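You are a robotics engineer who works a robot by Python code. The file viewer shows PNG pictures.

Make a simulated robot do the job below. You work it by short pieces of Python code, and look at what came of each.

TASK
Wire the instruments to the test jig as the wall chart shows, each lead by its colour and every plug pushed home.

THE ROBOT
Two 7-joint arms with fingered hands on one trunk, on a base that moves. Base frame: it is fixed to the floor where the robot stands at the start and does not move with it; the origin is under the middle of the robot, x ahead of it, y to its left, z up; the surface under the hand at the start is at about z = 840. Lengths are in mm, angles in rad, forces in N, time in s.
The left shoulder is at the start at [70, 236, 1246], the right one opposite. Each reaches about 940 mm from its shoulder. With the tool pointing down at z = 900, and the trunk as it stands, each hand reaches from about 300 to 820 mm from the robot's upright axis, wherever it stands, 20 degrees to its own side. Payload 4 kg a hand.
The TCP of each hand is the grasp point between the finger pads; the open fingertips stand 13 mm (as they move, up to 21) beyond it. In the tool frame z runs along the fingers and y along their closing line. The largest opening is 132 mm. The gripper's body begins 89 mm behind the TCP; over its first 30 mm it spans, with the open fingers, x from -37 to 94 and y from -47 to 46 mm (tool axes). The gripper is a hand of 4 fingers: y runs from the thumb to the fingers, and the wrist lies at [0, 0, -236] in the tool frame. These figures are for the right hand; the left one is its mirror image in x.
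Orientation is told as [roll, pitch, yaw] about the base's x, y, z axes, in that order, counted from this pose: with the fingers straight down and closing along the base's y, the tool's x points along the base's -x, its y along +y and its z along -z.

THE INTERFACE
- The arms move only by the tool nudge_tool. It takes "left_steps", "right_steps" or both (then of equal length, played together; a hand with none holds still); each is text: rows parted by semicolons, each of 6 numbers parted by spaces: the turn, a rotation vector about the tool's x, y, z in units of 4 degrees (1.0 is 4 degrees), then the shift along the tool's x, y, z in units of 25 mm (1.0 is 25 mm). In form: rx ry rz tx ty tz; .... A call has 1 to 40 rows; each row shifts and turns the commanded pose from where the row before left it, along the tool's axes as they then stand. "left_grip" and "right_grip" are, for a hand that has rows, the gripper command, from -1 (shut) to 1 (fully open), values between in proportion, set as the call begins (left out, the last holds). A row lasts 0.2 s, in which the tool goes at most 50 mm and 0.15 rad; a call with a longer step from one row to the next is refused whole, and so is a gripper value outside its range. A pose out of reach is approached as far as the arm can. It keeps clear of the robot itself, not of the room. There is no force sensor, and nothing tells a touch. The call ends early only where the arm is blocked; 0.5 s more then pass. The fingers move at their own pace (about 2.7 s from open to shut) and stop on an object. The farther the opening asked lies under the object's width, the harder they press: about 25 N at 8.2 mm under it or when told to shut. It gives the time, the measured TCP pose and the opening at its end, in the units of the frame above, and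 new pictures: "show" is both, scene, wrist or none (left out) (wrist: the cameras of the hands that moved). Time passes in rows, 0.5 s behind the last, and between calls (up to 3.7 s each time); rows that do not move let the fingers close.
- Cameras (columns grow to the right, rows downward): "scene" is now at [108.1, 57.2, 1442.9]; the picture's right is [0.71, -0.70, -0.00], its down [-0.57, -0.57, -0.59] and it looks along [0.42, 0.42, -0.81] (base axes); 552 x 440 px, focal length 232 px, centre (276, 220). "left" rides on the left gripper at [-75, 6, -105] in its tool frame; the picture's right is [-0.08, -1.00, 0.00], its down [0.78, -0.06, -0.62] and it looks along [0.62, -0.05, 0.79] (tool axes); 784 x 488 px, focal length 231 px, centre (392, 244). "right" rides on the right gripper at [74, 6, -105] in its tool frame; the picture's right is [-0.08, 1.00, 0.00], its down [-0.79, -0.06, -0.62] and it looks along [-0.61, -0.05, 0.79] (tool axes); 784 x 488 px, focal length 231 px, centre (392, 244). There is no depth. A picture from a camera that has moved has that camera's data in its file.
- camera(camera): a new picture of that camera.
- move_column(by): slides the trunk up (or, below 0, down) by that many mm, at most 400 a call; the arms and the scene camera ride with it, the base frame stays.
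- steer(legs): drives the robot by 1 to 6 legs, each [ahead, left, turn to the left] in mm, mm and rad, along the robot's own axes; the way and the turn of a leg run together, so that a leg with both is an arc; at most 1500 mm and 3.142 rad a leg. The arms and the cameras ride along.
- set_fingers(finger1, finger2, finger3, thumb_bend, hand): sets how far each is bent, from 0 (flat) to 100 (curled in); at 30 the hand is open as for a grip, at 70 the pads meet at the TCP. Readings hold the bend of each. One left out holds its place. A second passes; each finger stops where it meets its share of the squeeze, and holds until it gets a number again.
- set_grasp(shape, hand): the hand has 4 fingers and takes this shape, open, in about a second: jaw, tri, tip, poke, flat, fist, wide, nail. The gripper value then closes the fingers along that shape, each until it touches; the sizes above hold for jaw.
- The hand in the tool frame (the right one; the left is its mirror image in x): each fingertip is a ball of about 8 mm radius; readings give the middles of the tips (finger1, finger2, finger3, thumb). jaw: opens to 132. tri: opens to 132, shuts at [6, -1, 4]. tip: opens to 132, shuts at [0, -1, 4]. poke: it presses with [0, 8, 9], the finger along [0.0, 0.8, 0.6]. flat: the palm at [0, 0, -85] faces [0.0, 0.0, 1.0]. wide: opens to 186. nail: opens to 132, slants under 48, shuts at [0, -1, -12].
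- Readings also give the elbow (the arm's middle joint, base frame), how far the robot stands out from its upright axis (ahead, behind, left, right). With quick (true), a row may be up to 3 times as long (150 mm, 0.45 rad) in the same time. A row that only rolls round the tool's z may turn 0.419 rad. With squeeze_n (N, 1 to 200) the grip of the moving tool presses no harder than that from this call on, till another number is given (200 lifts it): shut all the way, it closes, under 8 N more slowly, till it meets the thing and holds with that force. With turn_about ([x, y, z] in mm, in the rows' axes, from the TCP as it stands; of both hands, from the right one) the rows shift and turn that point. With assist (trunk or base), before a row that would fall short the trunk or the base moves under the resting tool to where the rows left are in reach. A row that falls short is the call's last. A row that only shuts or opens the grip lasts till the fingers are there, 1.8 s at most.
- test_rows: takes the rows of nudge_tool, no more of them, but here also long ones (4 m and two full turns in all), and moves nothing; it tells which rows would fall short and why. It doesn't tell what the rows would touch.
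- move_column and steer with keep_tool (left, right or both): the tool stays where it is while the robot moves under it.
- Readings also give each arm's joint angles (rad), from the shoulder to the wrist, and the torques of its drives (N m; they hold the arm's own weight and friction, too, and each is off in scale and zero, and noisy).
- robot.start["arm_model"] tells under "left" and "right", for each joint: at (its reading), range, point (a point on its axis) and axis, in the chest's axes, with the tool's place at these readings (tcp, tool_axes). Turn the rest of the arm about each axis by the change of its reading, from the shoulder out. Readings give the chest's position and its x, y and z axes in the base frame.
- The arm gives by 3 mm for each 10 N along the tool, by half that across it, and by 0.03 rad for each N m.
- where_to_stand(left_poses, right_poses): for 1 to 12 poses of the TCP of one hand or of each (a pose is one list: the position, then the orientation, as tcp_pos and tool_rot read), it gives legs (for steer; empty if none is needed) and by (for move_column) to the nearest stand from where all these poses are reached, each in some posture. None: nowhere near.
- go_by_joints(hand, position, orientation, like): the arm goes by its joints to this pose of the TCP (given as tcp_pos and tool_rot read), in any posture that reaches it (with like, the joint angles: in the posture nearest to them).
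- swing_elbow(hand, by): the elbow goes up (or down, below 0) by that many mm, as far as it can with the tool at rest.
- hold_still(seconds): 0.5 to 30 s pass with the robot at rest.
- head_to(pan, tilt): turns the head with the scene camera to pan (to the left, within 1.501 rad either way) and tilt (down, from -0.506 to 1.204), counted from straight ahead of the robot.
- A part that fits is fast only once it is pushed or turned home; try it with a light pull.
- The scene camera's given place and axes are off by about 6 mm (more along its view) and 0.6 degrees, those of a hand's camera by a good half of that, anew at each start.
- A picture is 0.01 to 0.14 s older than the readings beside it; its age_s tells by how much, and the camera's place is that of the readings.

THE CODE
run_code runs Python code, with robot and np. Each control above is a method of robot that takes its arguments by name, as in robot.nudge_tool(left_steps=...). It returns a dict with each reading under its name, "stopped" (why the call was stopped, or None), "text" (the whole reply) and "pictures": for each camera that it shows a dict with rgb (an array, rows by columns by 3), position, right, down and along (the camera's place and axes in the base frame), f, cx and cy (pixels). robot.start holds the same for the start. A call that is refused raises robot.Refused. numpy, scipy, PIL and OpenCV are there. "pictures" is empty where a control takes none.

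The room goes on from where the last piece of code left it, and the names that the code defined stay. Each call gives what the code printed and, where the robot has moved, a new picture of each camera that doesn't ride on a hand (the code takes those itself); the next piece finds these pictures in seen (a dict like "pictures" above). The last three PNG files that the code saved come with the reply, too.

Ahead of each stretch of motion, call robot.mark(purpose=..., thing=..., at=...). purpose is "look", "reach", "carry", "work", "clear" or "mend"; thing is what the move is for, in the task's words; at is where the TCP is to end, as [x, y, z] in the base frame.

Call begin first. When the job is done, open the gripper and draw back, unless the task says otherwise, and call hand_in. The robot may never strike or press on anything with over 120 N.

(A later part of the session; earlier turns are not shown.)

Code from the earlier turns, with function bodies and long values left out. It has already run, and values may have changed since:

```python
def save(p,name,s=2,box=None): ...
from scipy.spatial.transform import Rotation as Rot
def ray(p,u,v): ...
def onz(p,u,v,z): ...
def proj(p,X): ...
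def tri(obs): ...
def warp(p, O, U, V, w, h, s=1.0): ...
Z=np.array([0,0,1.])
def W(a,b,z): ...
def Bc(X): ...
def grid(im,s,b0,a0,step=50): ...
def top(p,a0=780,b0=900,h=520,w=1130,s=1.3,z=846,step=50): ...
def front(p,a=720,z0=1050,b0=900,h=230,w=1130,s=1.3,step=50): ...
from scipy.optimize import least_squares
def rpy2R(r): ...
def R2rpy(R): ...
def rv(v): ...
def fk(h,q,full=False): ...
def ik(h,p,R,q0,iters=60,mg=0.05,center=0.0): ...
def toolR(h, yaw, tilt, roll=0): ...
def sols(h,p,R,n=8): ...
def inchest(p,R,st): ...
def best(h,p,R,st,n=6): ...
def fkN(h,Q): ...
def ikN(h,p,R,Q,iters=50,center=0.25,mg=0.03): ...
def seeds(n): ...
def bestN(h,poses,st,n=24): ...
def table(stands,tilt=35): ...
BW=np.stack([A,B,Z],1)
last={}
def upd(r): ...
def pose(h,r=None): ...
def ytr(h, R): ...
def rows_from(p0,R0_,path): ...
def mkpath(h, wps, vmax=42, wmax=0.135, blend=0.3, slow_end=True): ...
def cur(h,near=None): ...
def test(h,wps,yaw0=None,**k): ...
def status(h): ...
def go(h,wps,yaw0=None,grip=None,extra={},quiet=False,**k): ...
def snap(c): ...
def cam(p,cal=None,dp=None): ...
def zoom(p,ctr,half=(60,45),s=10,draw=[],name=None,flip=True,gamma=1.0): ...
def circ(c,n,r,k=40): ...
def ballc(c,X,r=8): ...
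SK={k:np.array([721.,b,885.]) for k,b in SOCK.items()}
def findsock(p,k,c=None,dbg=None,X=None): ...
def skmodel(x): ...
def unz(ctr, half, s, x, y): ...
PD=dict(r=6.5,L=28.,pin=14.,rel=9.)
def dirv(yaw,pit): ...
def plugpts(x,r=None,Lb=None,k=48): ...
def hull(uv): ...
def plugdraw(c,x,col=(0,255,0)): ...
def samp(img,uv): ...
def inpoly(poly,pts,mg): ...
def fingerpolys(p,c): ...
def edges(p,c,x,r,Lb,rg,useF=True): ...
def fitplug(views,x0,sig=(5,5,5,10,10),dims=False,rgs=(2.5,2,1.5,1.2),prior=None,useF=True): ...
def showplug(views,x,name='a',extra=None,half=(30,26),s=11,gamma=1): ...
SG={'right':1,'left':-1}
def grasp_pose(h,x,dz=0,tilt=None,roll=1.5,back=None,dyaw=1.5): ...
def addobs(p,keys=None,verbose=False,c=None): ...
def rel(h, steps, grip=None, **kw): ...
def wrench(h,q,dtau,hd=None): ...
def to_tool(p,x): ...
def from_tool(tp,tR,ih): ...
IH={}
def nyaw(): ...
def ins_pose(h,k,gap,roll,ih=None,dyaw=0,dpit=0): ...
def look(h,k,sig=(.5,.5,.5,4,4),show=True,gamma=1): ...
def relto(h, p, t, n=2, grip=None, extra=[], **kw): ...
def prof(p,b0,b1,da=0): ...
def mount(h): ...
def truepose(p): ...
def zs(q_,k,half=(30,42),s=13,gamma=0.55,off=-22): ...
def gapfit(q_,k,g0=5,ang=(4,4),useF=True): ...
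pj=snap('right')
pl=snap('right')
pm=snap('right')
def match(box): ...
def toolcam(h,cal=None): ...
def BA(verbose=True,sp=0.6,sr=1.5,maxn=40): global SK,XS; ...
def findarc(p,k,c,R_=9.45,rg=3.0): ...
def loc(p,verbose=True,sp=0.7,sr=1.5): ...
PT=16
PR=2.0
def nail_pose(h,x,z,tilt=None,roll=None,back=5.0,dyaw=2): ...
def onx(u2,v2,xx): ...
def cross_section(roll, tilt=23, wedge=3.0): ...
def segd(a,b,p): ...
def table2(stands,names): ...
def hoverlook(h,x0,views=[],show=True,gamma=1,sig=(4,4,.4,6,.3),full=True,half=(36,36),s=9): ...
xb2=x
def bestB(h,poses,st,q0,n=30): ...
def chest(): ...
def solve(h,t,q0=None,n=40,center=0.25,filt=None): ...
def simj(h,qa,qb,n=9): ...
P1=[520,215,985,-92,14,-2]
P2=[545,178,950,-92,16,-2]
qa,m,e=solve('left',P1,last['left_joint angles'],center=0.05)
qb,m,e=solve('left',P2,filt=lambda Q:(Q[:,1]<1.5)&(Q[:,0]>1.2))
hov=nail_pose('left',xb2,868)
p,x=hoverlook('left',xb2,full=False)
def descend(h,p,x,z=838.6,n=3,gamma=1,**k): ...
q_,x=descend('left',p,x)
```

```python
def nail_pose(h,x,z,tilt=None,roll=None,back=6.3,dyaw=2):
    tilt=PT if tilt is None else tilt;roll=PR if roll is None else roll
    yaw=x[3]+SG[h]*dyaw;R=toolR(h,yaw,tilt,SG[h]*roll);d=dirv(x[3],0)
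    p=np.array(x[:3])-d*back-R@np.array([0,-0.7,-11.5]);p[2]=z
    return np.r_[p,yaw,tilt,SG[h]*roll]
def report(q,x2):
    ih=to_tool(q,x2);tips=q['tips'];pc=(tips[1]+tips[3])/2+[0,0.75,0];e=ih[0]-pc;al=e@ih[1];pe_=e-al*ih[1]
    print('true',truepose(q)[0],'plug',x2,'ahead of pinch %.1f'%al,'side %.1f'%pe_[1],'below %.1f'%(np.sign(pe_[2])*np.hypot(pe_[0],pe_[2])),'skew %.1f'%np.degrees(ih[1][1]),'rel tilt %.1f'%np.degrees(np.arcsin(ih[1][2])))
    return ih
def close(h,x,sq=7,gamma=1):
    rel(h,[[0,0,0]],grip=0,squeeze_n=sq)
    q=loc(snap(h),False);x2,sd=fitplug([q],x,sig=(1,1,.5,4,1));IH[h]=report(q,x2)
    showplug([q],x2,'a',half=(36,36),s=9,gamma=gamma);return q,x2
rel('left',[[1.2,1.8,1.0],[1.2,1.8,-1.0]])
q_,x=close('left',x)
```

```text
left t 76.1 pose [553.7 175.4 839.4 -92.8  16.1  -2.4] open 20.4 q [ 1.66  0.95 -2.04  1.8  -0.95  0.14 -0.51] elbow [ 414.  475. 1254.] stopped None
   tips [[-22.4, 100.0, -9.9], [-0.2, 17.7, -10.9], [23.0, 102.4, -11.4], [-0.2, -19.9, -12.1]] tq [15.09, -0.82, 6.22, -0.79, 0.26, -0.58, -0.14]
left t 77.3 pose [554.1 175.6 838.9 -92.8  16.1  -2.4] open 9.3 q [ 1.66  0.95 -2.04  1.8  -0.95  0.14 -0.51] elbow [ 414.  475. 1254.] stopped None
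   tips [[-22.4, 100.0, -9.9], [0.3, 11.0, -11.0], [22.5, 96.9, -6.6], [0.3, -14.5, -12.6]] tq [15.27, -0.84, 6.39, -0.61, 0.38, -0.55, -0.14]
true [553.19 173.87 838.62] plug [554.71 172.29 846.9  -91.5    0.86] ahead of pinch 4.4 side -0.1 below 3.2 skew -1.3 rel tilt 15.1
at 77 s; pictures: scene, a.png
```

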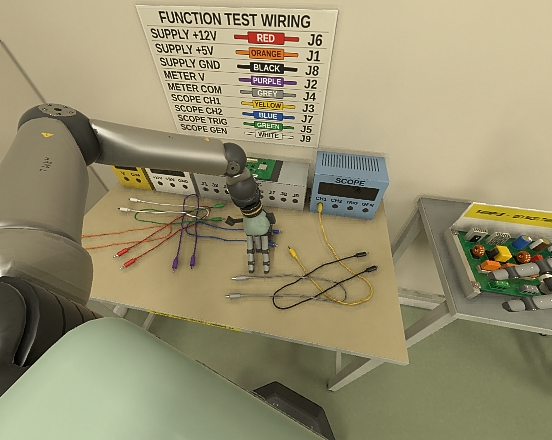

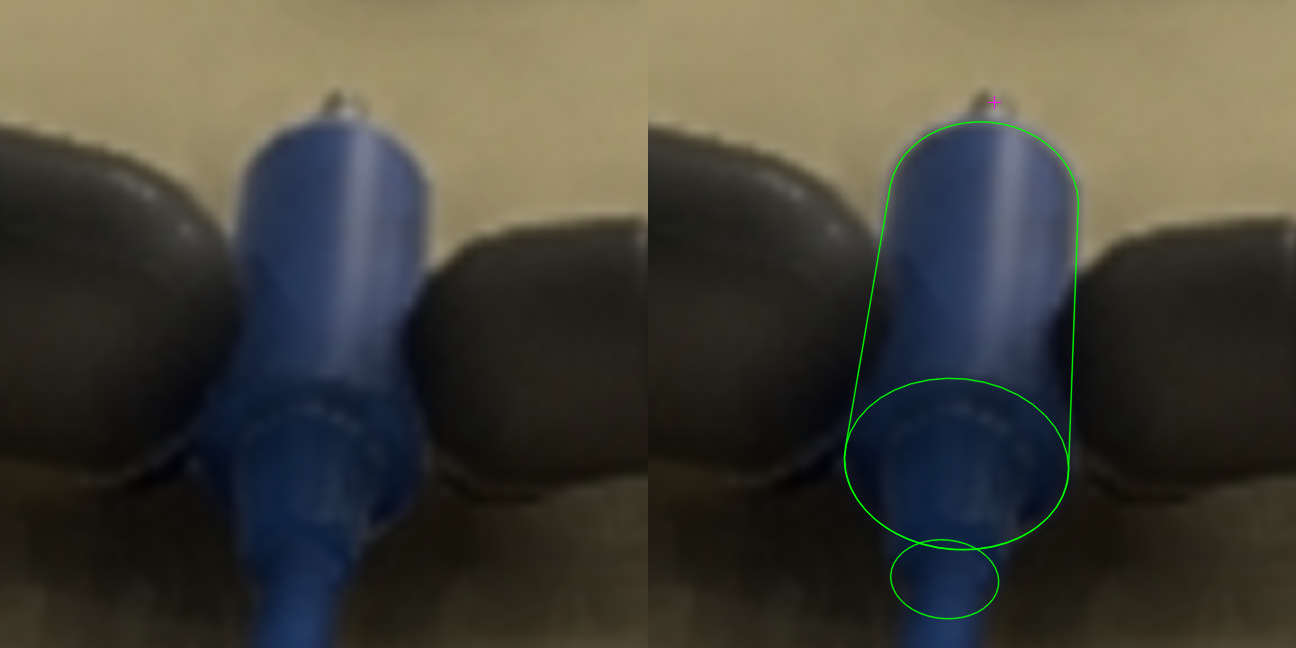

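```python
def look(h,k,sig=(.7,.7,.7,6,8),gamma=0.8,full=False,rgs=(3,2.5,2,1.5,1.2)):
    p=loc(snap(h))
    xp_=from_tool(*truepose(p),IH[h])
    # the pinch point of the plug stays put, the plug may turn about it
    tips=p['tips'];pc=(tips[1]+tips[3])/2;al=(IH[h][0]-pc)@IH[h][1];piv=xp_[:3]-dirv(*xp_[3:])*al
    x,sd=fitplug([p],xp_,sig=(5,5,5,*sig[3:]),prior=lambda y:(y[:3]-dirv(y[3],y[4])*al-piv)/np.array(sig[:3]),rgs=rgs)
    d=dirv(x[3],x[4]);e=x[:3]+d*(PD['L']/2+PD['pin'])-SK[k]
    print('moved in hand',x-xp_,'sd',sd);ih=report(p,x);print('tip - socket',e)
    p['x']=x;p['ih']=ih
    showplug([p],x,'a',extra=lambda c:[(proj(c,circ(SK[k],[1,0,0],9.4)),(255,0,0)),(proj(c,SK[k]),(255,0,0))],half=(33,46),s=10,gamma=gamma)
    if full: save(p['rgb'][::-1,::-1],'b',1.7)
    return p,x,e
t=ins_pose('left','J7',9,-5,dyaw=-2,dpit=0);print(t)
c0=cur('left')
wp=[c0+[0,0,25,0,0,0],np.r_[600,185,890,-45,16,-4],t+[-30,0,2,-4,0,0],t]
test('left',wp)
robot.mark(purpose='carry',thing='blue lead plug to J7',at=W(*t[:3]).tolist())
go('left',wp,grip=0,extra=dict(squeeze_n=12),vmax=25)
p,x,e=look('left','J7',full=True)
```

```text
[685.18 194.97 876.65  -3.89  15.21  -5.  ]
14 rows
every row is in reach
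left fingertips at the last pose, as now bent (base frame): [[587.0, 305.0, 890.0], [585.0, 397.0, 889.0], [629.0, 321.0, 899.0], [577.0, 422.0, 888.0]]
left t 80.6 pose [684.2 194.4 876.8  -3.8  15.8  -5. ] open 5.7 q [ 1.62  0.85 -1.86  1.6  -1.09 -0.14  0.94] elbow [ 433.  444. 1253.] stopped None
   tips [[-22.3, 81.7, 2.3], [0.5, 10.1, -10.2], [23.8, 80.4, 3.4], [-0.4, -14.0, -12.7]] tq [17.63, -0.08, 7.3, -0.02, 0.55, -0.27, 0.01]
loc [-1.28 -0.54 -0.14 -1.68 -0.   -0.07] {'J2': [-0.0, 0.0], 'J3': [-0.0, -0.0], 'J4': [0.0, -0.0], 'J6*': [0.2, -0.0], 'J7*': [0.0, -0.1], 'J8*': [0.1, -0.0], 'CH1*': [-0.2, 0.0], 'CH2': [-0.2, 0.1], 'TRIG': [0.1, -0.0]}
moved in hand [-0.32 -0.34 -0.61 -1.53 -0.69] sd [0.5  0.06 0.4  0.27 0.75]
true [683.63 193.9  878.04] plug [684.99 195.42 885.62  -3.99  -0.16] ahead of pinch 4.3 side 0.3 below 3.3 skew 0.2 rel tilt 15.9
tip - socket [-10.97  -1.9    0.72]
at 81 s; pictures: scene, a.png, b.png
```

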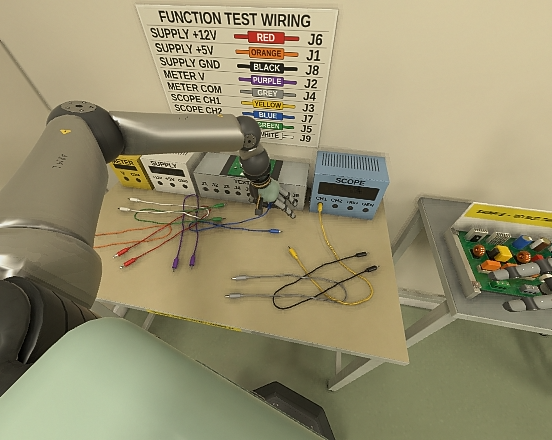

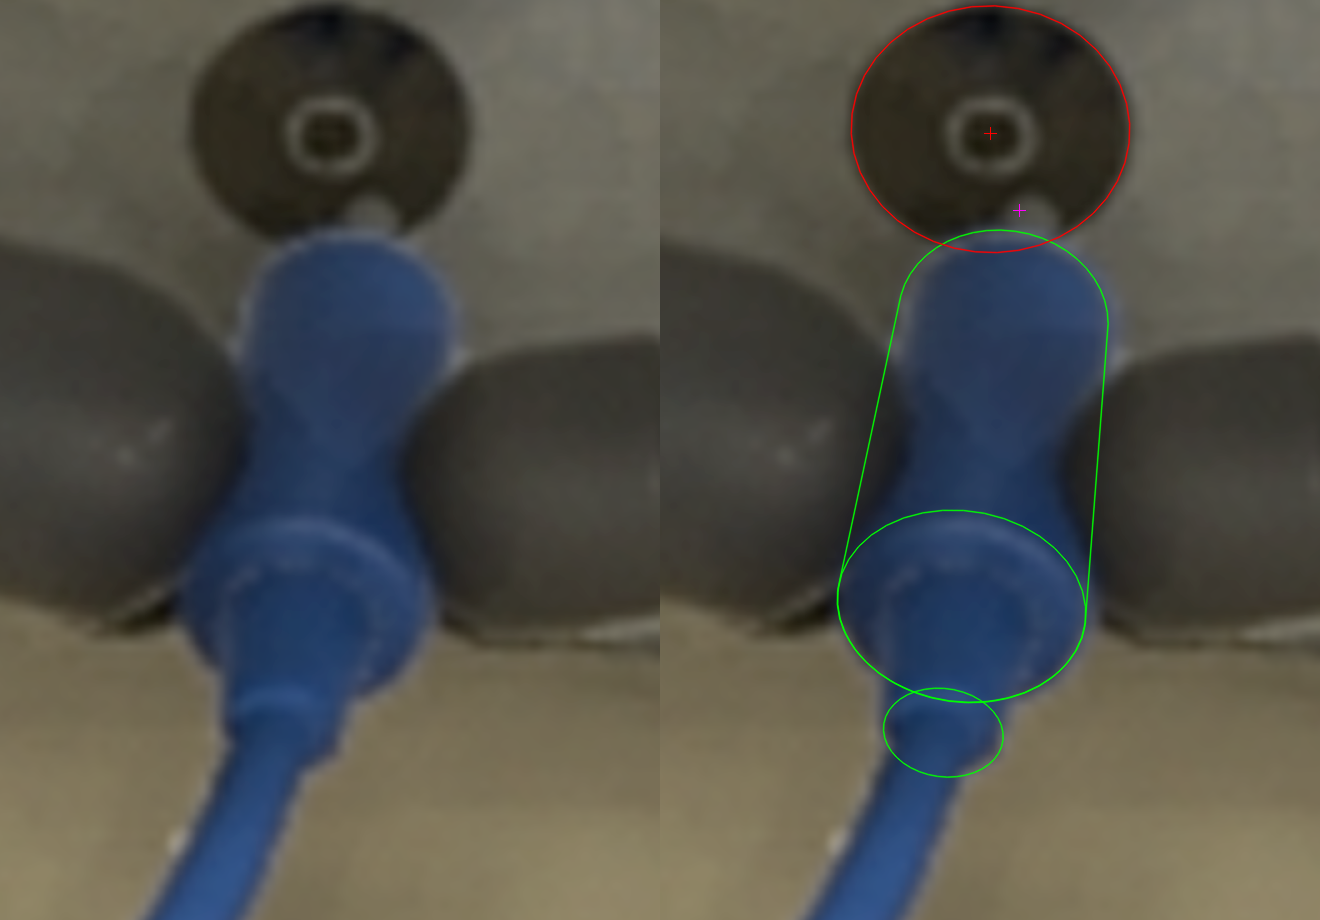

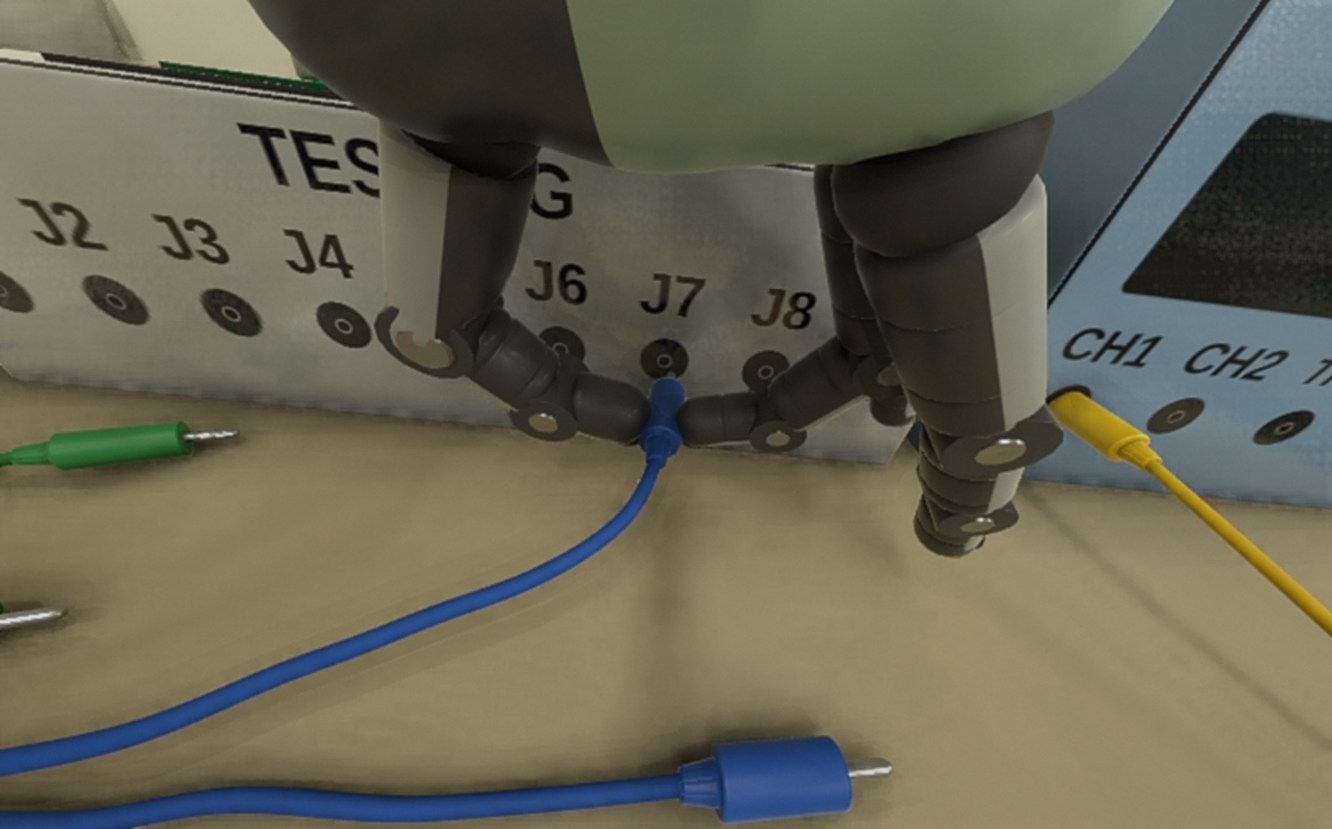

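```python
def unshow(p,x,px,py,half=(33,46),s=10):
    c=cam(p,dp=p['dp']);return unz(proj(c,np.array(x[:3])),half,s,px,py)
def pinfix(h,p,x,px,py):
    # turn the plug about its rear so that its pin's end shows at this spot of the last zoom
    c=cam(p,dp=p['dp']);uv=unshow(p,x,px,py);rear=x[:3]-dirv(*x[3:])*PD['L']/2;Lr=PD['L']+PD['pin']
    s=least_squares(lambda a:proj(c,rear+dirv(*a)*Lr)-uv,x[3:]);x2=np.r_[rear+dirv(*s.x)*PD['L']/2,s.x]
    IH[h]=to_tool(p,x2);print('plug',x2,'tip',rear+dirv(*s.x)*Lr);return x2
gapfit(p,'CH1',0)
x=pinfix('left',p,x,372,220)
t=ins_pose('left','J7',3.5,-5,dyaw=-3,dpit=x[4]);print(t)
robot.mark(purpose='work',thing='blue lead plug into J7',at=W(*(t[:3]+[17,0,0])).tolist())
relto('left',p,t)
p,x,e=look('left','J7',sig=(.5,.5,.5,2,2))
```

```text
gap -2.74 [2.83 0.83] [0.2  1.44 0.64]
  gap 0.32 [3.94 1.13] [0.22 1.32 0.57]
  gap 0.32 [3.77 1.05] [0.22 1.37 0.59]
plug [684.96 195.11 885.42  -5.34  -0.99] tip [711.09 192.67 884.97]
[691.17 195.96 877.89  -2.06  15.75  -5.  ]
delta [ 7.53  2.06 -0.15] [ 0.11 -0.01  1.71]
left t 81.5 pose [691.8 196.5 875.9  -2.2  15.7  -4.9] open 5.7 q [ 1.64  0.83 -1.88  1.56 -1.08 -0.13  0.96] elbow [ 438.  441. 1252.] stopped None
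   tips [[-22.3, 81.7, 2.3], [0.5, 10.1, -10.2], [23.8, 80.4, 3.4], [-0.4, -14.0, -12.7]] tq [17.65, -0.15, 7.46, -0.58, 0.4, -0.26, 0.03]
loc [-1.38 -0.19 -0.26 -2.09  0.   -0.05] {'J2': [0.0, 0.0], 'J3': [-0.0, -0.0], 'J4': [0.0, -0.1], 'J6*': [0.2, 0.0], 'J7*': [0.0, -0.0], 'J8*': [-0.0, 0.1], 'CH1*': [-0.1, 0.0], 'CH2': [-0.0, 0.0]}
moved in hand [0.09 0.13 0.35 0.32 1.77] sd [0.36 0.05 0.29 0.27 0.61]
true [691.68 196.14 877.4 ] plug [693.05 197.51 885.13  -3.41   0.81] ahead of pinch 4.4 side 0.4 below 3.3 skew 1.3 rel tilt 15.1
tip - socket [-2.89  0.45  0.68]
at 81 s; pictures: scene, a.png
```

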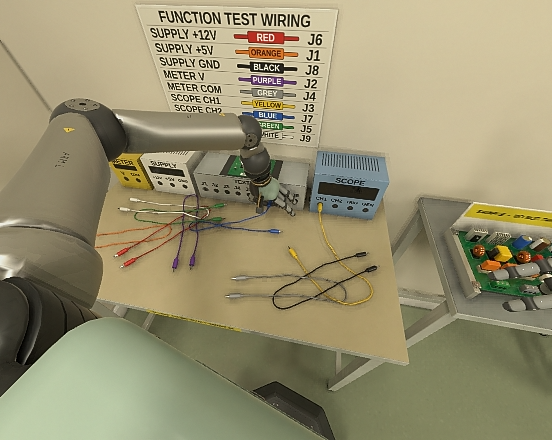

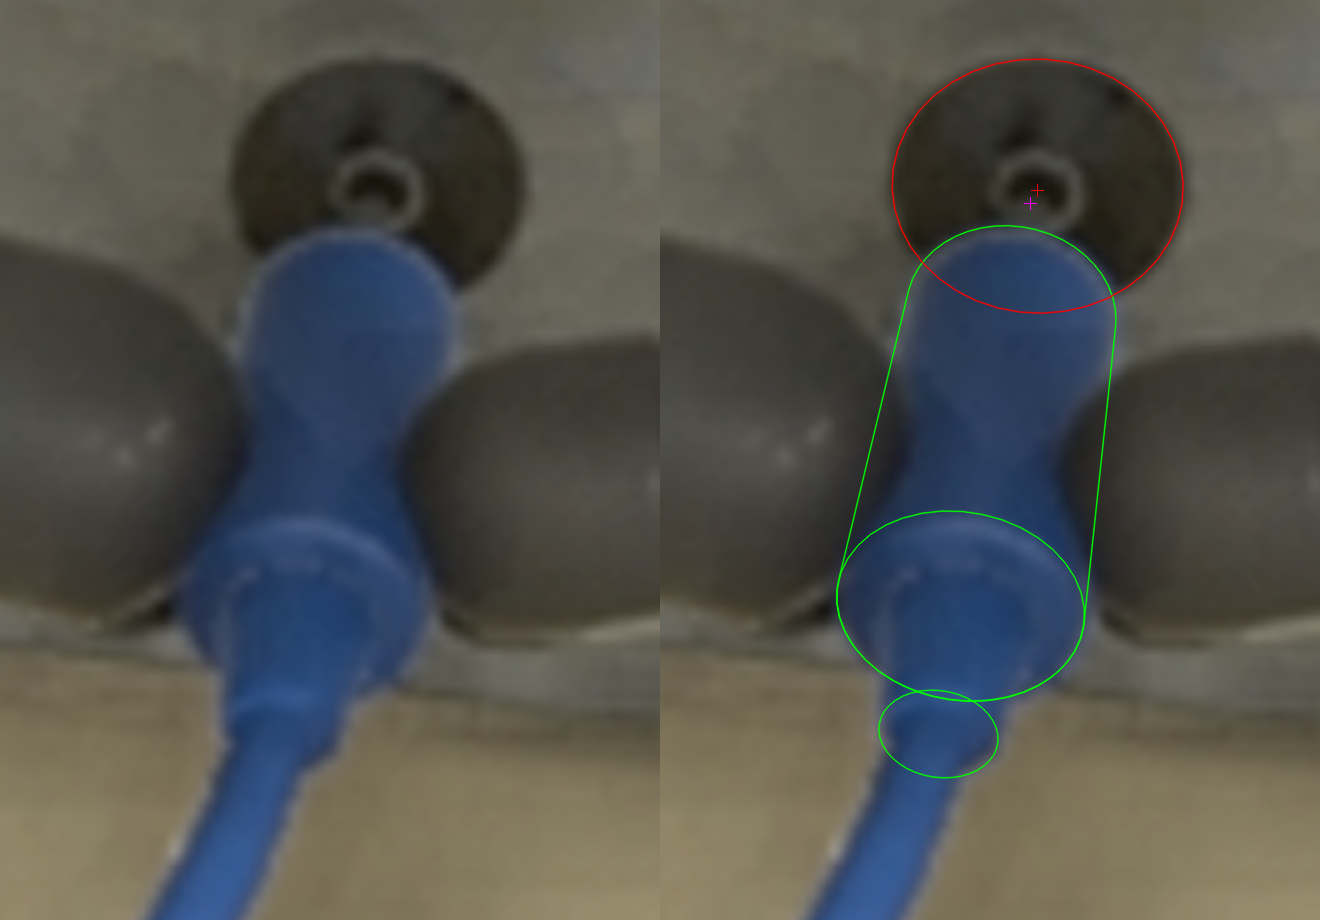

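```python
def about(h,pt,shift,w,n):
    # n steps that shift the point pt (bench frame) and turn the tool about it
    p0=pose(h)[0]+0;tp=np.array(pt[0]);ctr=np.array(pt[1]);out=[]
    for i in range(n):
        Rw=rv(np.radians(np.array(w,float))/n);new=ctr+Rw@(tp-ctr)+np.array(shift)/n;out.append(np.r_[new-tp,np.array(w)/n]);tp=new;ctr=ctr+np.array(shift)/n
    return out
tp=truepose(p)[0]
rel('left',about('left',(tp,SK['J7']-[2,0,0]),[4.5,-0.2,0.3],[0,0,-3.5],3))
rel('left',[[0,0,0]],grip=0,squeeze_n=38)
upd(robot.set_fingers(finger1=0,finger3=0,hand='left'));status('left')
p2=loc(snap('left'),False);print(truepose(p2)[0],last['left_bend'])
save(np.hstack([zs(q_,'J7',(26,42),12,0.7) for q_ in (p,p2)]),'a',1)
```

```text
left t 82.5 pose [696.1 197.8 875.8  -5.6  15.5  -4.8] open 6.4 q [ 1.64  0.83 -1.89  1.54 -1.06 -0.1   0.88] elbow [ 436.  438. 1252.] stopped None
   tips [[-22.1, 79.5, 3.1], [0.2, 10.1, -10.0], [22.9, 78.6, 3.7], [-0.4, -14.0, -12.7]] tq [18.97, -0.57, 7.63, -1.59, 0.99, -1.06, 0.0]
left t 83.2 pose [696.2 197.7 875.6  -5.6  15.5  -4.8] open 5.3 q [ 1.64  0.83 -1.89  1.54 -1.06 -0.1   0.88] elbow [ 437.  441. 1253.] stopped None
   tips [[-22.9, 77.5, 2.9], [0.2, 10.1, -10.0], [22.9, 78.6, 3.7], [-0.2, -14.0, -13.7]] tq [19.46, -0.38, 7.76, -1.49, 0.9, -0.95, 0.0]
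left t 84.1 pose [696.2 197.7 875.6  -5.6  15.5  -4.8] open 104.1 q [ 1.64  0.83 -1.89  1.54 -1.06 -0.1   0.88] elbow [ 437.  441. 1253.] stopped None
   tips [[-22.8, 103.7, -12.8], [0.2, 10.1, -10.0], [23.0, 94.4, -5.9], [-0.2, -14.0, -13.7]] tq [19.28, -0.37, 7.71, -1.5, 0.93, -0.97, -0.01]
[695.48 197.78 875.55] [0.0, 74.0, 8.0, 90.0]
at 84 s; pictures: scene, a.png
```

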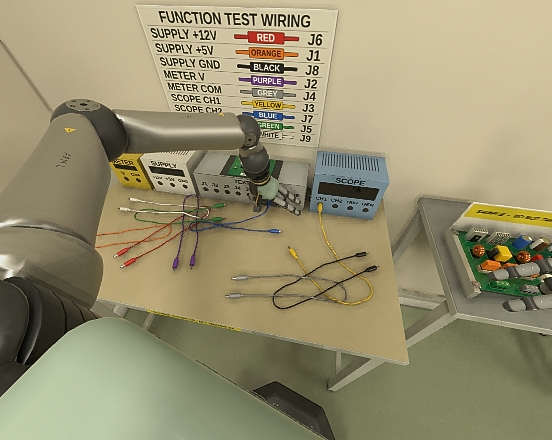

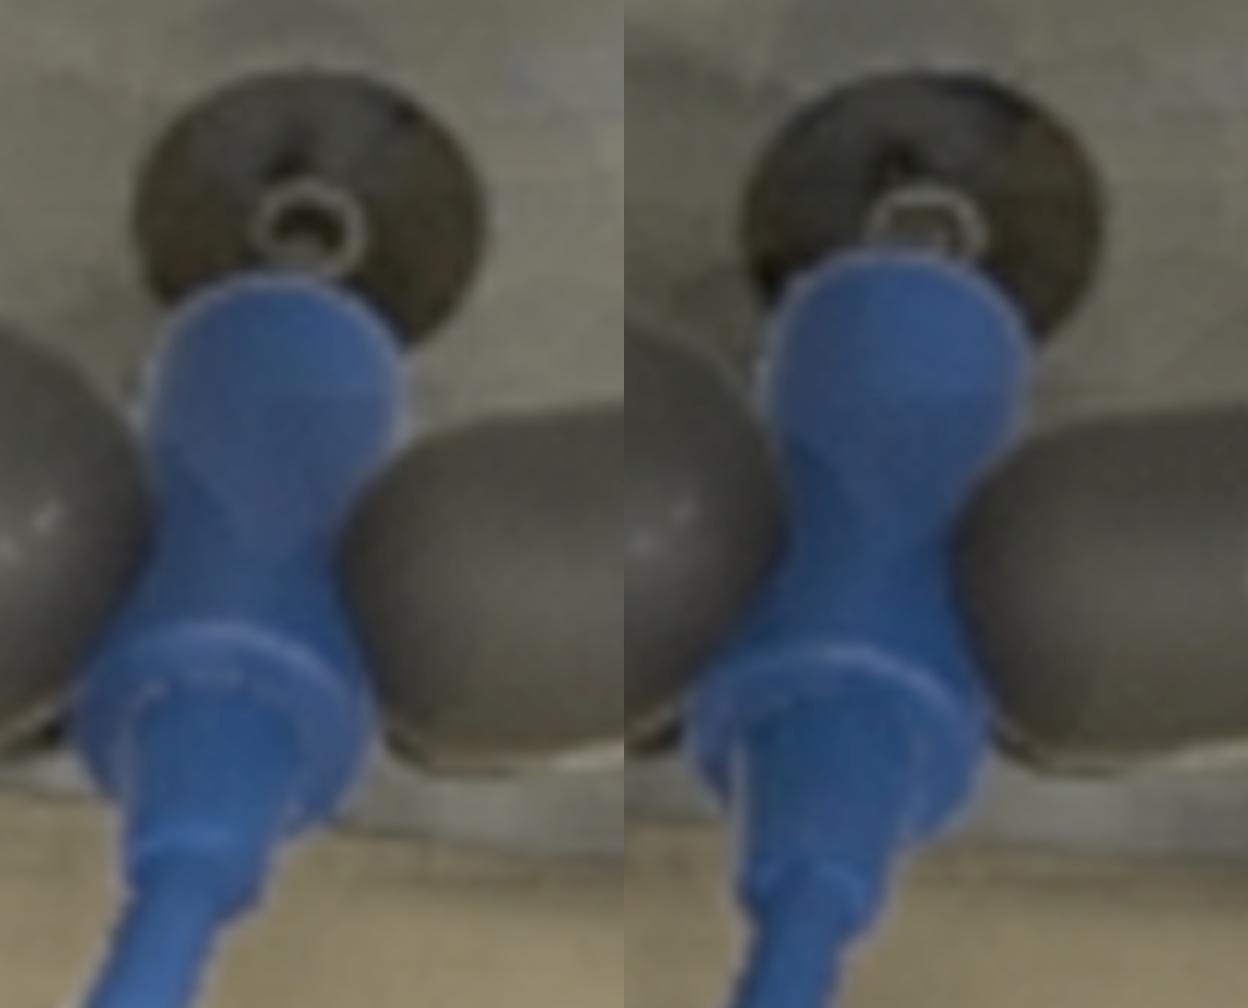

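```python
def pinchpt(q):
    tp,tR=truepose(q);return tp,tp+tR@((q['tips'][1]+q['tips'][3])/2)
st=about('left',pinchpt(p2),[9,-2.3,2.5],[0,-5.5,-5.3],3)+[[3,0,0.3]]*3+[[1.5,0,0.2]]
rel('left',st)
p3=loc(snap('left'),False);print(truepose(p3)[0],last['left_bend'])
save(np.hstack([zs(q_,'J7',(26,42),12,0.7) for q_ in (p2,p3)]),'a',1)
```

```text
left t 85.9 pose [708.6 195.3 877.7 -11.5  20.4  -3.9] open 104.2 q [ 1.63  0.86 -1.9   1.56 -0.98 -0.16  0.76] elbow [ 434.  447. 1251.] stopped None
   tips [[-22.8, 103.7, -12.8], [0.2, 10.1, -10.0], [22.6, 96.7, -6.9], [-0.2, -14.0, -13.7]] tq [25.52, 0.02, 11.13, -6.62, 3.38, -4.95, -0.07]
[706.9  196.32 877.44] [0.0, 74.0, 6.0, 90.0]
at 86 s; pictures: scene, a.png
```

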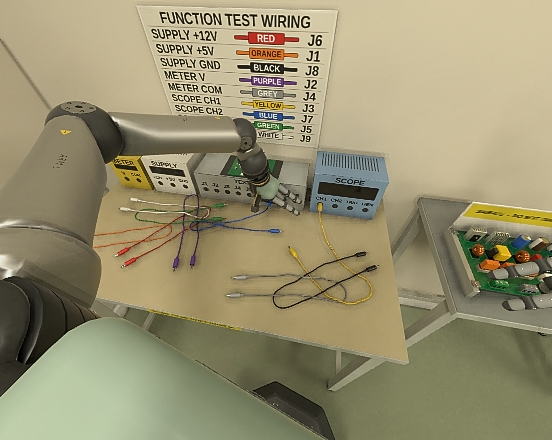

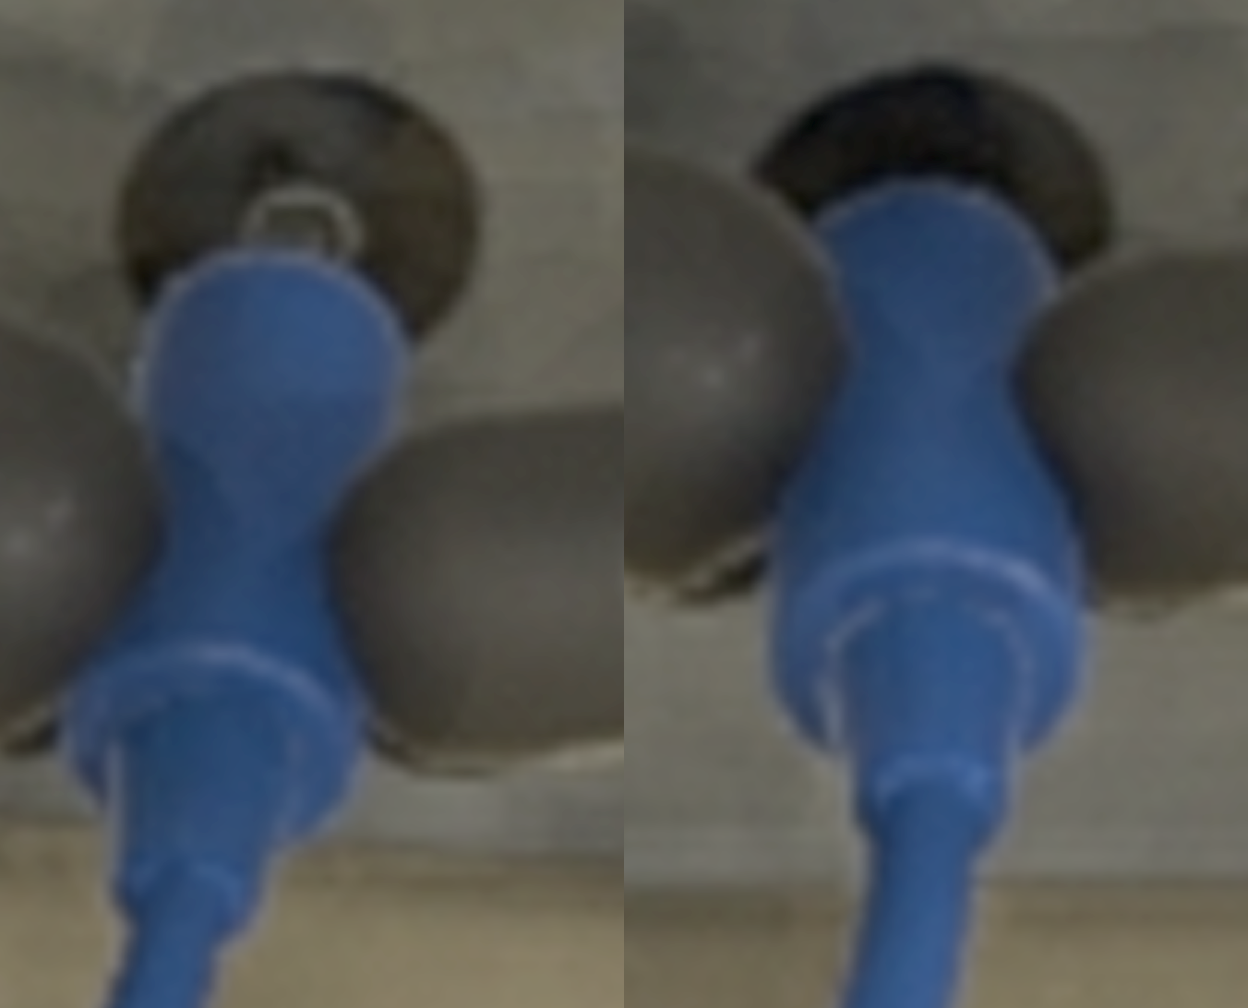

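```python
x=gapfit(p3,'J7',5,ang=(8,8));report(p3,x)
showplug([p3],x,'a',extra=lambda c:[(proj(c,circ(SK['J7'],[1,0,0],9.4)),(255,0,0)),(proj(c,SK['J7']),(255,0,0))],half=(24,36),s=13,gamma=0.7)
x2=gapfit(p2,'J7',11,ang=(8,8));report(p2,x2)
print(SK['J7'],wrench('left',last['left_joint angles'],np.array(last['left_joint torques'])-[17.6,-0.1,7.4,-0.3,0.45,-0.26,0.02]))
```

```text
gap 2.3 [ 0.52 15.87] [0.61 0.57 2.03]
  gap 1.0 [ 1.48 20.95] [0.63 0.68 2.47]
  gap 0.8 [ 1.55 21.67] [0.66 0.71 2.63]
true [706.9  196.32 877.44] plug [707.89 195.31 879.31   1.48  20.95] ahead of pinch 1.0 side 2.3 below 10.6 skew -10.5 rel tilt -1.7
  gap 12.47 [-2.73 -7.99] [1.38 0.39 1.93]
  gap 9.5 [-6.68  5.92] [0.74 0.25 1.76]
  gap 8.92 [-4.46  8.9 ] [0.88 0.34 2.26]
true [695.48 197.78 875.55] plug [699.4  198.36 882.5   -6.68   5.92] ahead of pinch 6.6 side 0.7 below 5.1 skew 1.6 rel tilt 9.8
[722.15 195.5  884.82] (array([-18.9 ,   3.01,  -0.55]), array([-1.68,  0.69, -0.59]), array([ 0.38, -0.09, -0.27,  0.02,  0.01,  0.01,  0.  ]))
at 86 s; pictures: a.png
```

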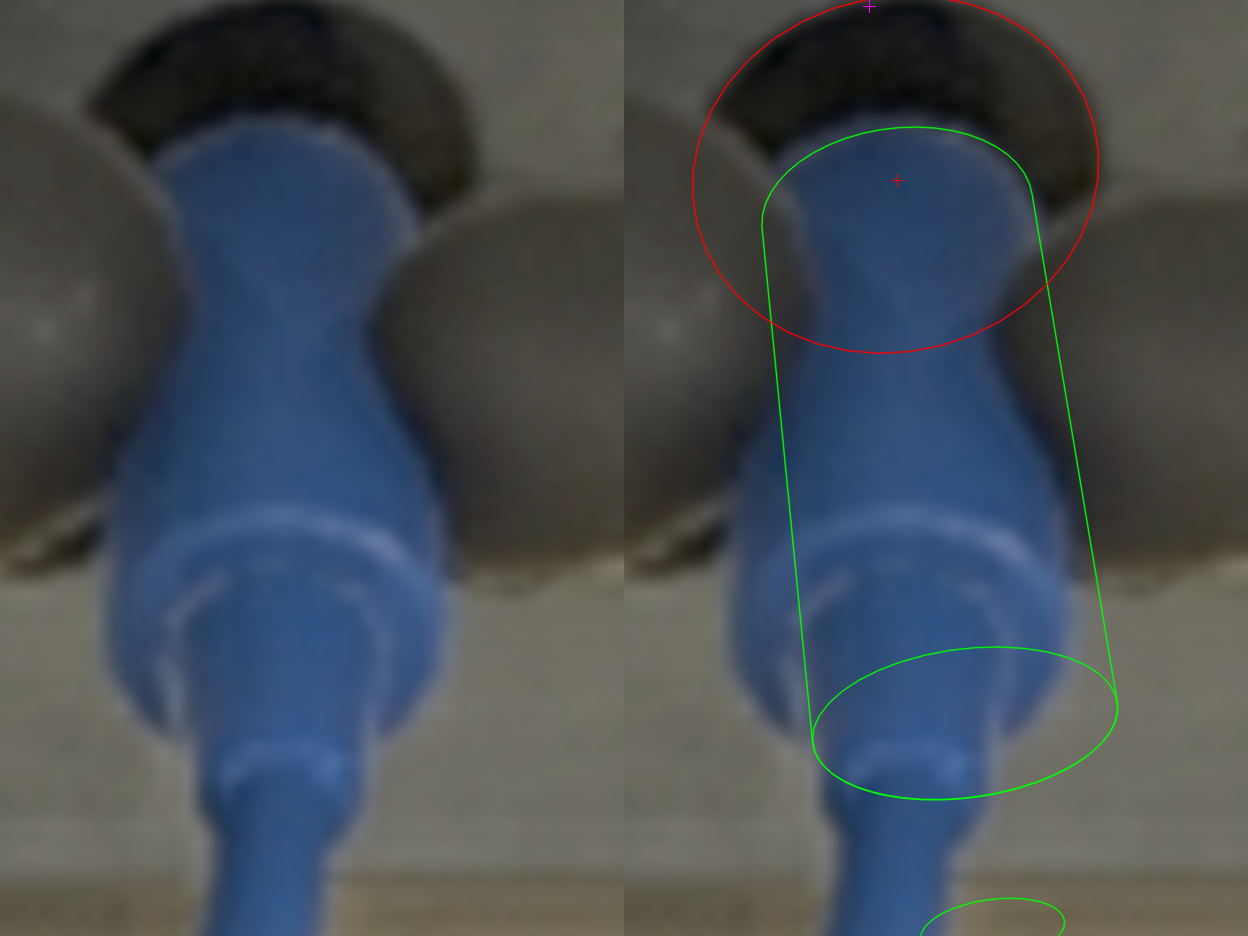

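```python
def rimfit(q,k,f_uv,r_uv):
    # f_uv: top of the front rim (outline), r_uv: top of the light line on the rear rim; picture pixels
    c=cam(q,dp=q['dp'])
    def mk(y):
        d=dirv(y[1],y[2]);return np.r_[SK[k]-d*(y[0]+PD['L']/2),y[1],y[2]]
    def tops(x):
        d=dirv(*x[3:]);out=[]
        for s_,r_ in ((PD['L']/2,6.2),(-PD['L']/2-0.6,5.8)):
            C_=x[:3]+d*s_;uv=proj(c,circ(C_,d,r_,90));out.append([proj(c,C_)[0],uv[:,1].max()])
        return np.array(out)
    s=least_squares(lambda y:((tops(mk(y))-[f_uv,r_uv])*[[0.3,1],[1,1]]).ravel(),[4,0,0]);print('gap %.1f yaw %.1f pitch %.1f'%tuple(s.x),'res',s.fun);return mk(s.x)
c=cam(p3,dp=p3['dp']);ctr=proj(c,x[:3])
x3=rimfit(p3,'J7',unz(ctr,(24,36),13,275,115),unz(ctr,(24,36),13,277,515));report(p3,x3)
def zsu(q,k,px,py,half=(26,42),s=12,off=-22):
    return unz(proj(cam(q,dp=q['dp']),SK[k])+[0,off],half,s,px,py)
rimfit(p2,'J7',zsu(p2,'J7',275,250),zsu(p2,'J7',212,653))
for q_,a1,a2,hf,s_ in ((pl,(295,138),(268,408),(26,42),12),(pm,(930-624,103),(890-624,380),(26,42),12),(pj,(1000-624,172),(960-624,555),(30,42),13)):
    xx=rimfit(q_,'CH1',zsu(q_,'CH1',*a1,hf,s_),zsu(q_,'CH1',*a2,hf,s_));report(q_,xx)
```

```text
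gap 4.4 yaw -6.3 pitch 3.7 res [ 0.04 -0.   -0.    0.  ]
true [706.9  196.32 877.44] plug [704.66 197.43 883.67  -6.29   3.75] ahead of pinch 1.3 side 1.1 below 5.0 skew -4.8 rel tilt 16.2
gap 9.9 yaw -7.0 pitch 6.7 res [-0.11 -0.01  0.01  0.  ]
gap 1.8 yaw 0.9 pitch 0.3 res [-0.11 -0.    0.    0.  ]
true [700.61  28.47 873.51] plug [705.01  27.4  884.73   0.92   0.33] ahead of pinch 9.2 side 0.1 below 0.6 skew -6.9 rel tilt 21.9
gap -1.8 yaw 0.2 pitch 0.4 res [ 0.03  0.    0.   -0.  ]
true [705.44  28.92 873.13] plug [708.61  27.6  884.74   0.18   0.4 ] ahead of pinch 8.0 side -0.0 below 0.2 skew -7.6 rel tilt 21.5
gap 4.0 yaw 0.7 pitch 3.5 res [-0.09 -0.    0.    0.  ]
true [707.68  29.18 878.23] plug [702.9   27.44 883.78   0.65   3.45] ahead of pinch -0.9 side -0.2 below 5.1 skew -7.9 rel tilt 18.8
at 86 s; pictures: none, as the robot has not moved
```

```python
CMD={}
def rel(h,steps,grip=None,quiet=False,**kw):
    p,R=pose(h);path=[]
    for s in steps:
        s=np.asarray(s,float);p=p+s[:3];Rw=rv(np.radians(s[3:])) if len(s)>3 else np.eye(3)
        R=Rw@R;path.append((p,R))
        if h in CMD: CMD[h]=(CMD[h][0]+s[:3],Rw@CMD[h][1])
    k={h+'_steps':'; '.join(rows_from(*pose(h),path))}
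    if grip is not None:k[h+'_grip']=grip/66-1
    r=upd(robot.nudge_tool(**k,**kw))
    if not quiet or r['stopped']: status(h)
    return r
def anchor(q): CMD[q['cam']]=truepose(q)
def steps_to(h,t,n,frm=None):
    p,R=frm or CMD[h];w=np.degrees(Rot.from_matrix(toolR(h,*t[3:])@R.T).as_rotvec())
    return [np.r_[t[:3]-p,w]/n]*n
PC=np.array([0,-1.0,-12.0])
def grip_on(h,x,yaw,tilt,roll,ahead=8.5,below=0.3):
    R=toolR(h,yaw,tilt,roll);d=dirv(*x[3:]);return np.r_[x[:3]-d*ahead+Z*below-R@PC,yaw,tilt,roll]
CMD['left']=(np.array([716.0,195.8,880.0]),toolR('left',-11,21,-5))
xg=np.r_[SK['J7']-dirv(-3,3)*(4.4+13.25),-3,3]
t=grip_on('left',xg,-8.5,22,-5);print(t)
st=[[-4.5,0,-0.7],[-4.5,0,-0.7]]
rel('left',st,grip=17.5)
rel('left',steps_to('left',t,2))
p4=loc(snap('left'),False);anchor(p4);print(truepose(p4)[0],last['left_bend'])
save(zs(p4,'J7',(40,42),12,0.7),'a',1)
```

```text
[700.22 194.26 872.76  -8.5   22.    -5.  ]
left t 86.9 pose [707.6 195.2 878.3 -11.4  21.   -4.1] open 13.8 q [ 1.63  0.87 -1.89  1.58 -0.98 -0.18  0.77] elbow [ 430.  452. 1252.] stopped None
   tips [[-22.8, 103.7, -12.8], [-0.1, 14.6, -11.2], [22.6, 96.7, -6.9], [0.0, -17.9, -12.5]] tq [17.72, -0.2, 7.33, -0.16, 0.46, -0.15, -0.01]
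left t 87.8 pose [702.7 193.7 873.9  -8.9  21.9  -4.1] open 17.3 q [ 1.62  0.88 -1.89  1.62 -0.97 -0.23  0.83] elbow [ 428.  453. 1248.] stopped None
   tips [[-23.0, 102.8, -12.0], [0.4, 17.2, -11.2], [22.7, 101.6, -12.4], [0.2, -18.7, -12.2]] tq [17.28, -0.07, 7.25, 0.01, 0.6, -0.19, -0.05]
[701.42 193.44 874.34] [1.0, 70.0, 1.0, 54.0]
at 88 s; pictures: scene, a.png
```

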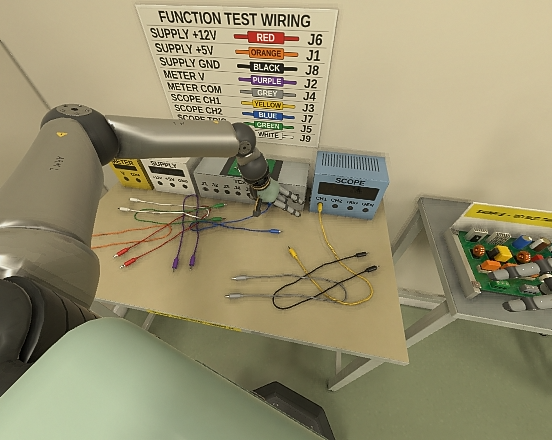

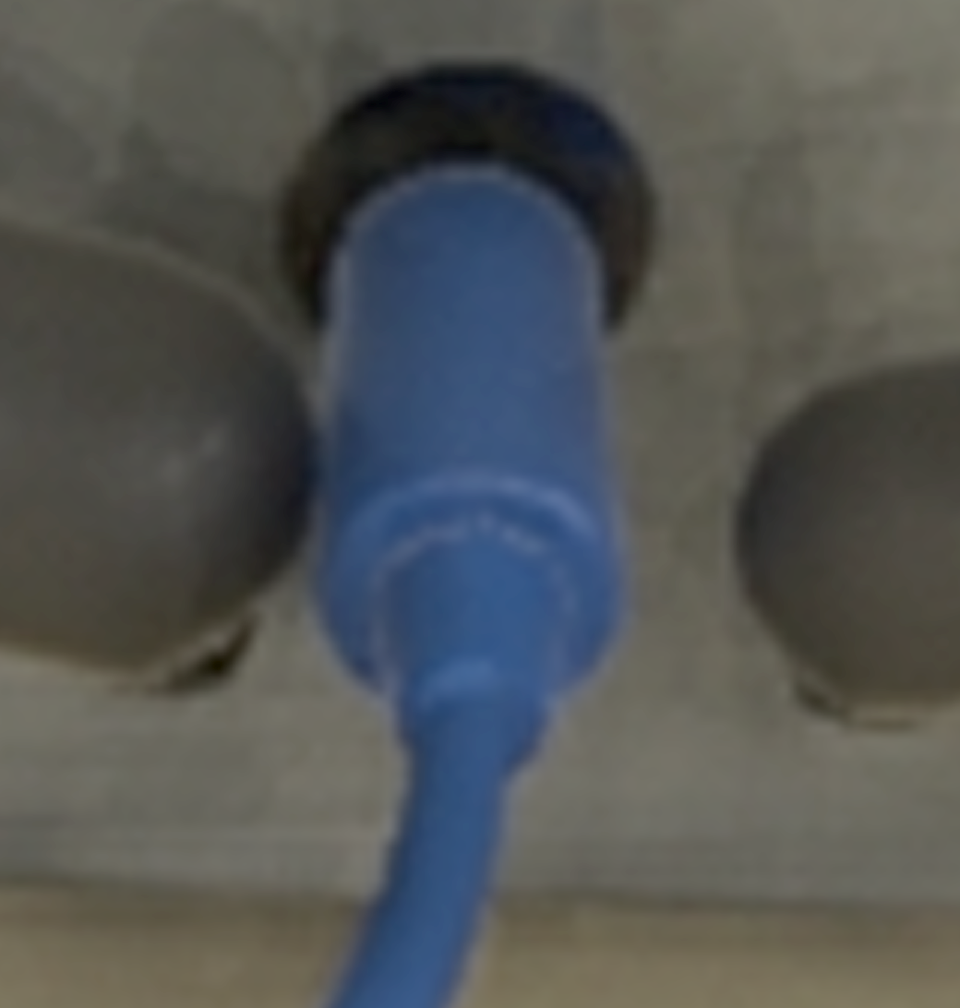

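```python
xr=rimfit(p4,'J7',zsu(p4,'J7',472,163,(40,42)),zsu(p4,'J7',470,482,(40,42)));report(p4,xr)
gap=SK['J7'][0]-xr[0]-13.25
xg=np.r_[SK['J7']-dirv(nyaw()-1,xr[4])*(gap+13.25),nyaw()-1,xr[4]]
t=grip_on('left',xg,-8.9,22,-4.2);print(t,t[:3]-CMD['left'][0])
rel('left',steps_to('left',t,1))
rel('left',[[0,0,0]],grip=0,squeeze_n=40)
p5=loc(snap('left'),False);print(truepose(p5)[0],last['left_bend'])
xh=np.r_[SK['J7']-dirv(nyaw(),0)*(-1.8+13.25),nyaw(),0]
th=grip_on('left',xh,-8.9,22,-4.2);print(th)
th[:3]+=[10,0,2.4]
rel('left',steps_to('left',th,6))
p6=loc(snap('left'),False);print(truepose(p6)[0],last['left_bend'])
save(np.hstack([zs(q_,'J7',(26,42),12,0.7) for q_ in (p5,p6)]),'a',1)
```

```text
gap 4.2 yaw -3.5 pitch 3.5 res [ 0.04  0.   -0.   -0.  ]
true [701.42 193.44 874.34] plug [704.8  196.56 883.76  -3.49   3.48] ahead of pinch 7.1 side -2.3 below 1.8 skew -5.3 rel tilt 18.1
[700.52 193.75 872.53  -8.9   22.    -4.2 ] [-0.9   0.31 -1.81]
left t 88.3 pose [702.  193.8 872.1  -9.   21.9  -4.1] open 17.2 q [ 1.61  0.88 -1.89  1.62 -0.97 -0.23  0.82] elbow [ 427.  452. 1249.] stopped None
   tips [[-23.0, 102.8, -12.0], [0.4, 17.2, -11.2], [22.7, 101.6, -12.4], [0.2, -18.7, -12.2]] tq [17.34, -0.01, 7.3, -0.18, 0.58, -0.32, -0.05]
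left t 89.6 pose [703.  194.2 872.3  -8.9  21.8  -4.1] open 7.0 q [ 1.61  0.88 -1.89  1.62 -0.97 -0.23  0.82] elbow [ 429.  453. 1247.] stopped None
   tips [[-22.2, 93.1, -4.2], [-0.6, 9.1, -12.4], [22.3, 93.0, -4.7], [0.1, -14.0, -13.8]] tq [18.29, -0.69, 7.98, 0.69, 0.67, 0.13, -0.02]
[701.39 194.19 871.8 ] [11.0, 74.0, 10.0, 90.0]
[706.36 193.23 874.1   -8.9   22.    -4.2 ]
left t 91.0 pose [710.4 194.3 871.8  -9.1  21.7  -4.1] open 7.1 q [ 1.61  0.86 -1.88  1.58 -0.97 -0.21  0.8 ] elbow [ 430.  449. 1246.] stopped None
   tips [[-23.6, 79.0, 3.0], [-0.1, 9.6, -11.8], [22.6, 88.1, -0.5], [-0.1, -12.6, -14.7]] tq [26.26, -0.11, 11.82, -5.19, 3.18, -3.95, 0.06]
[708.2  194.08 871.8 ] [25.0, 74.0, 15.0, 91.0]
at 91 s; pictures: scene, a.png
```

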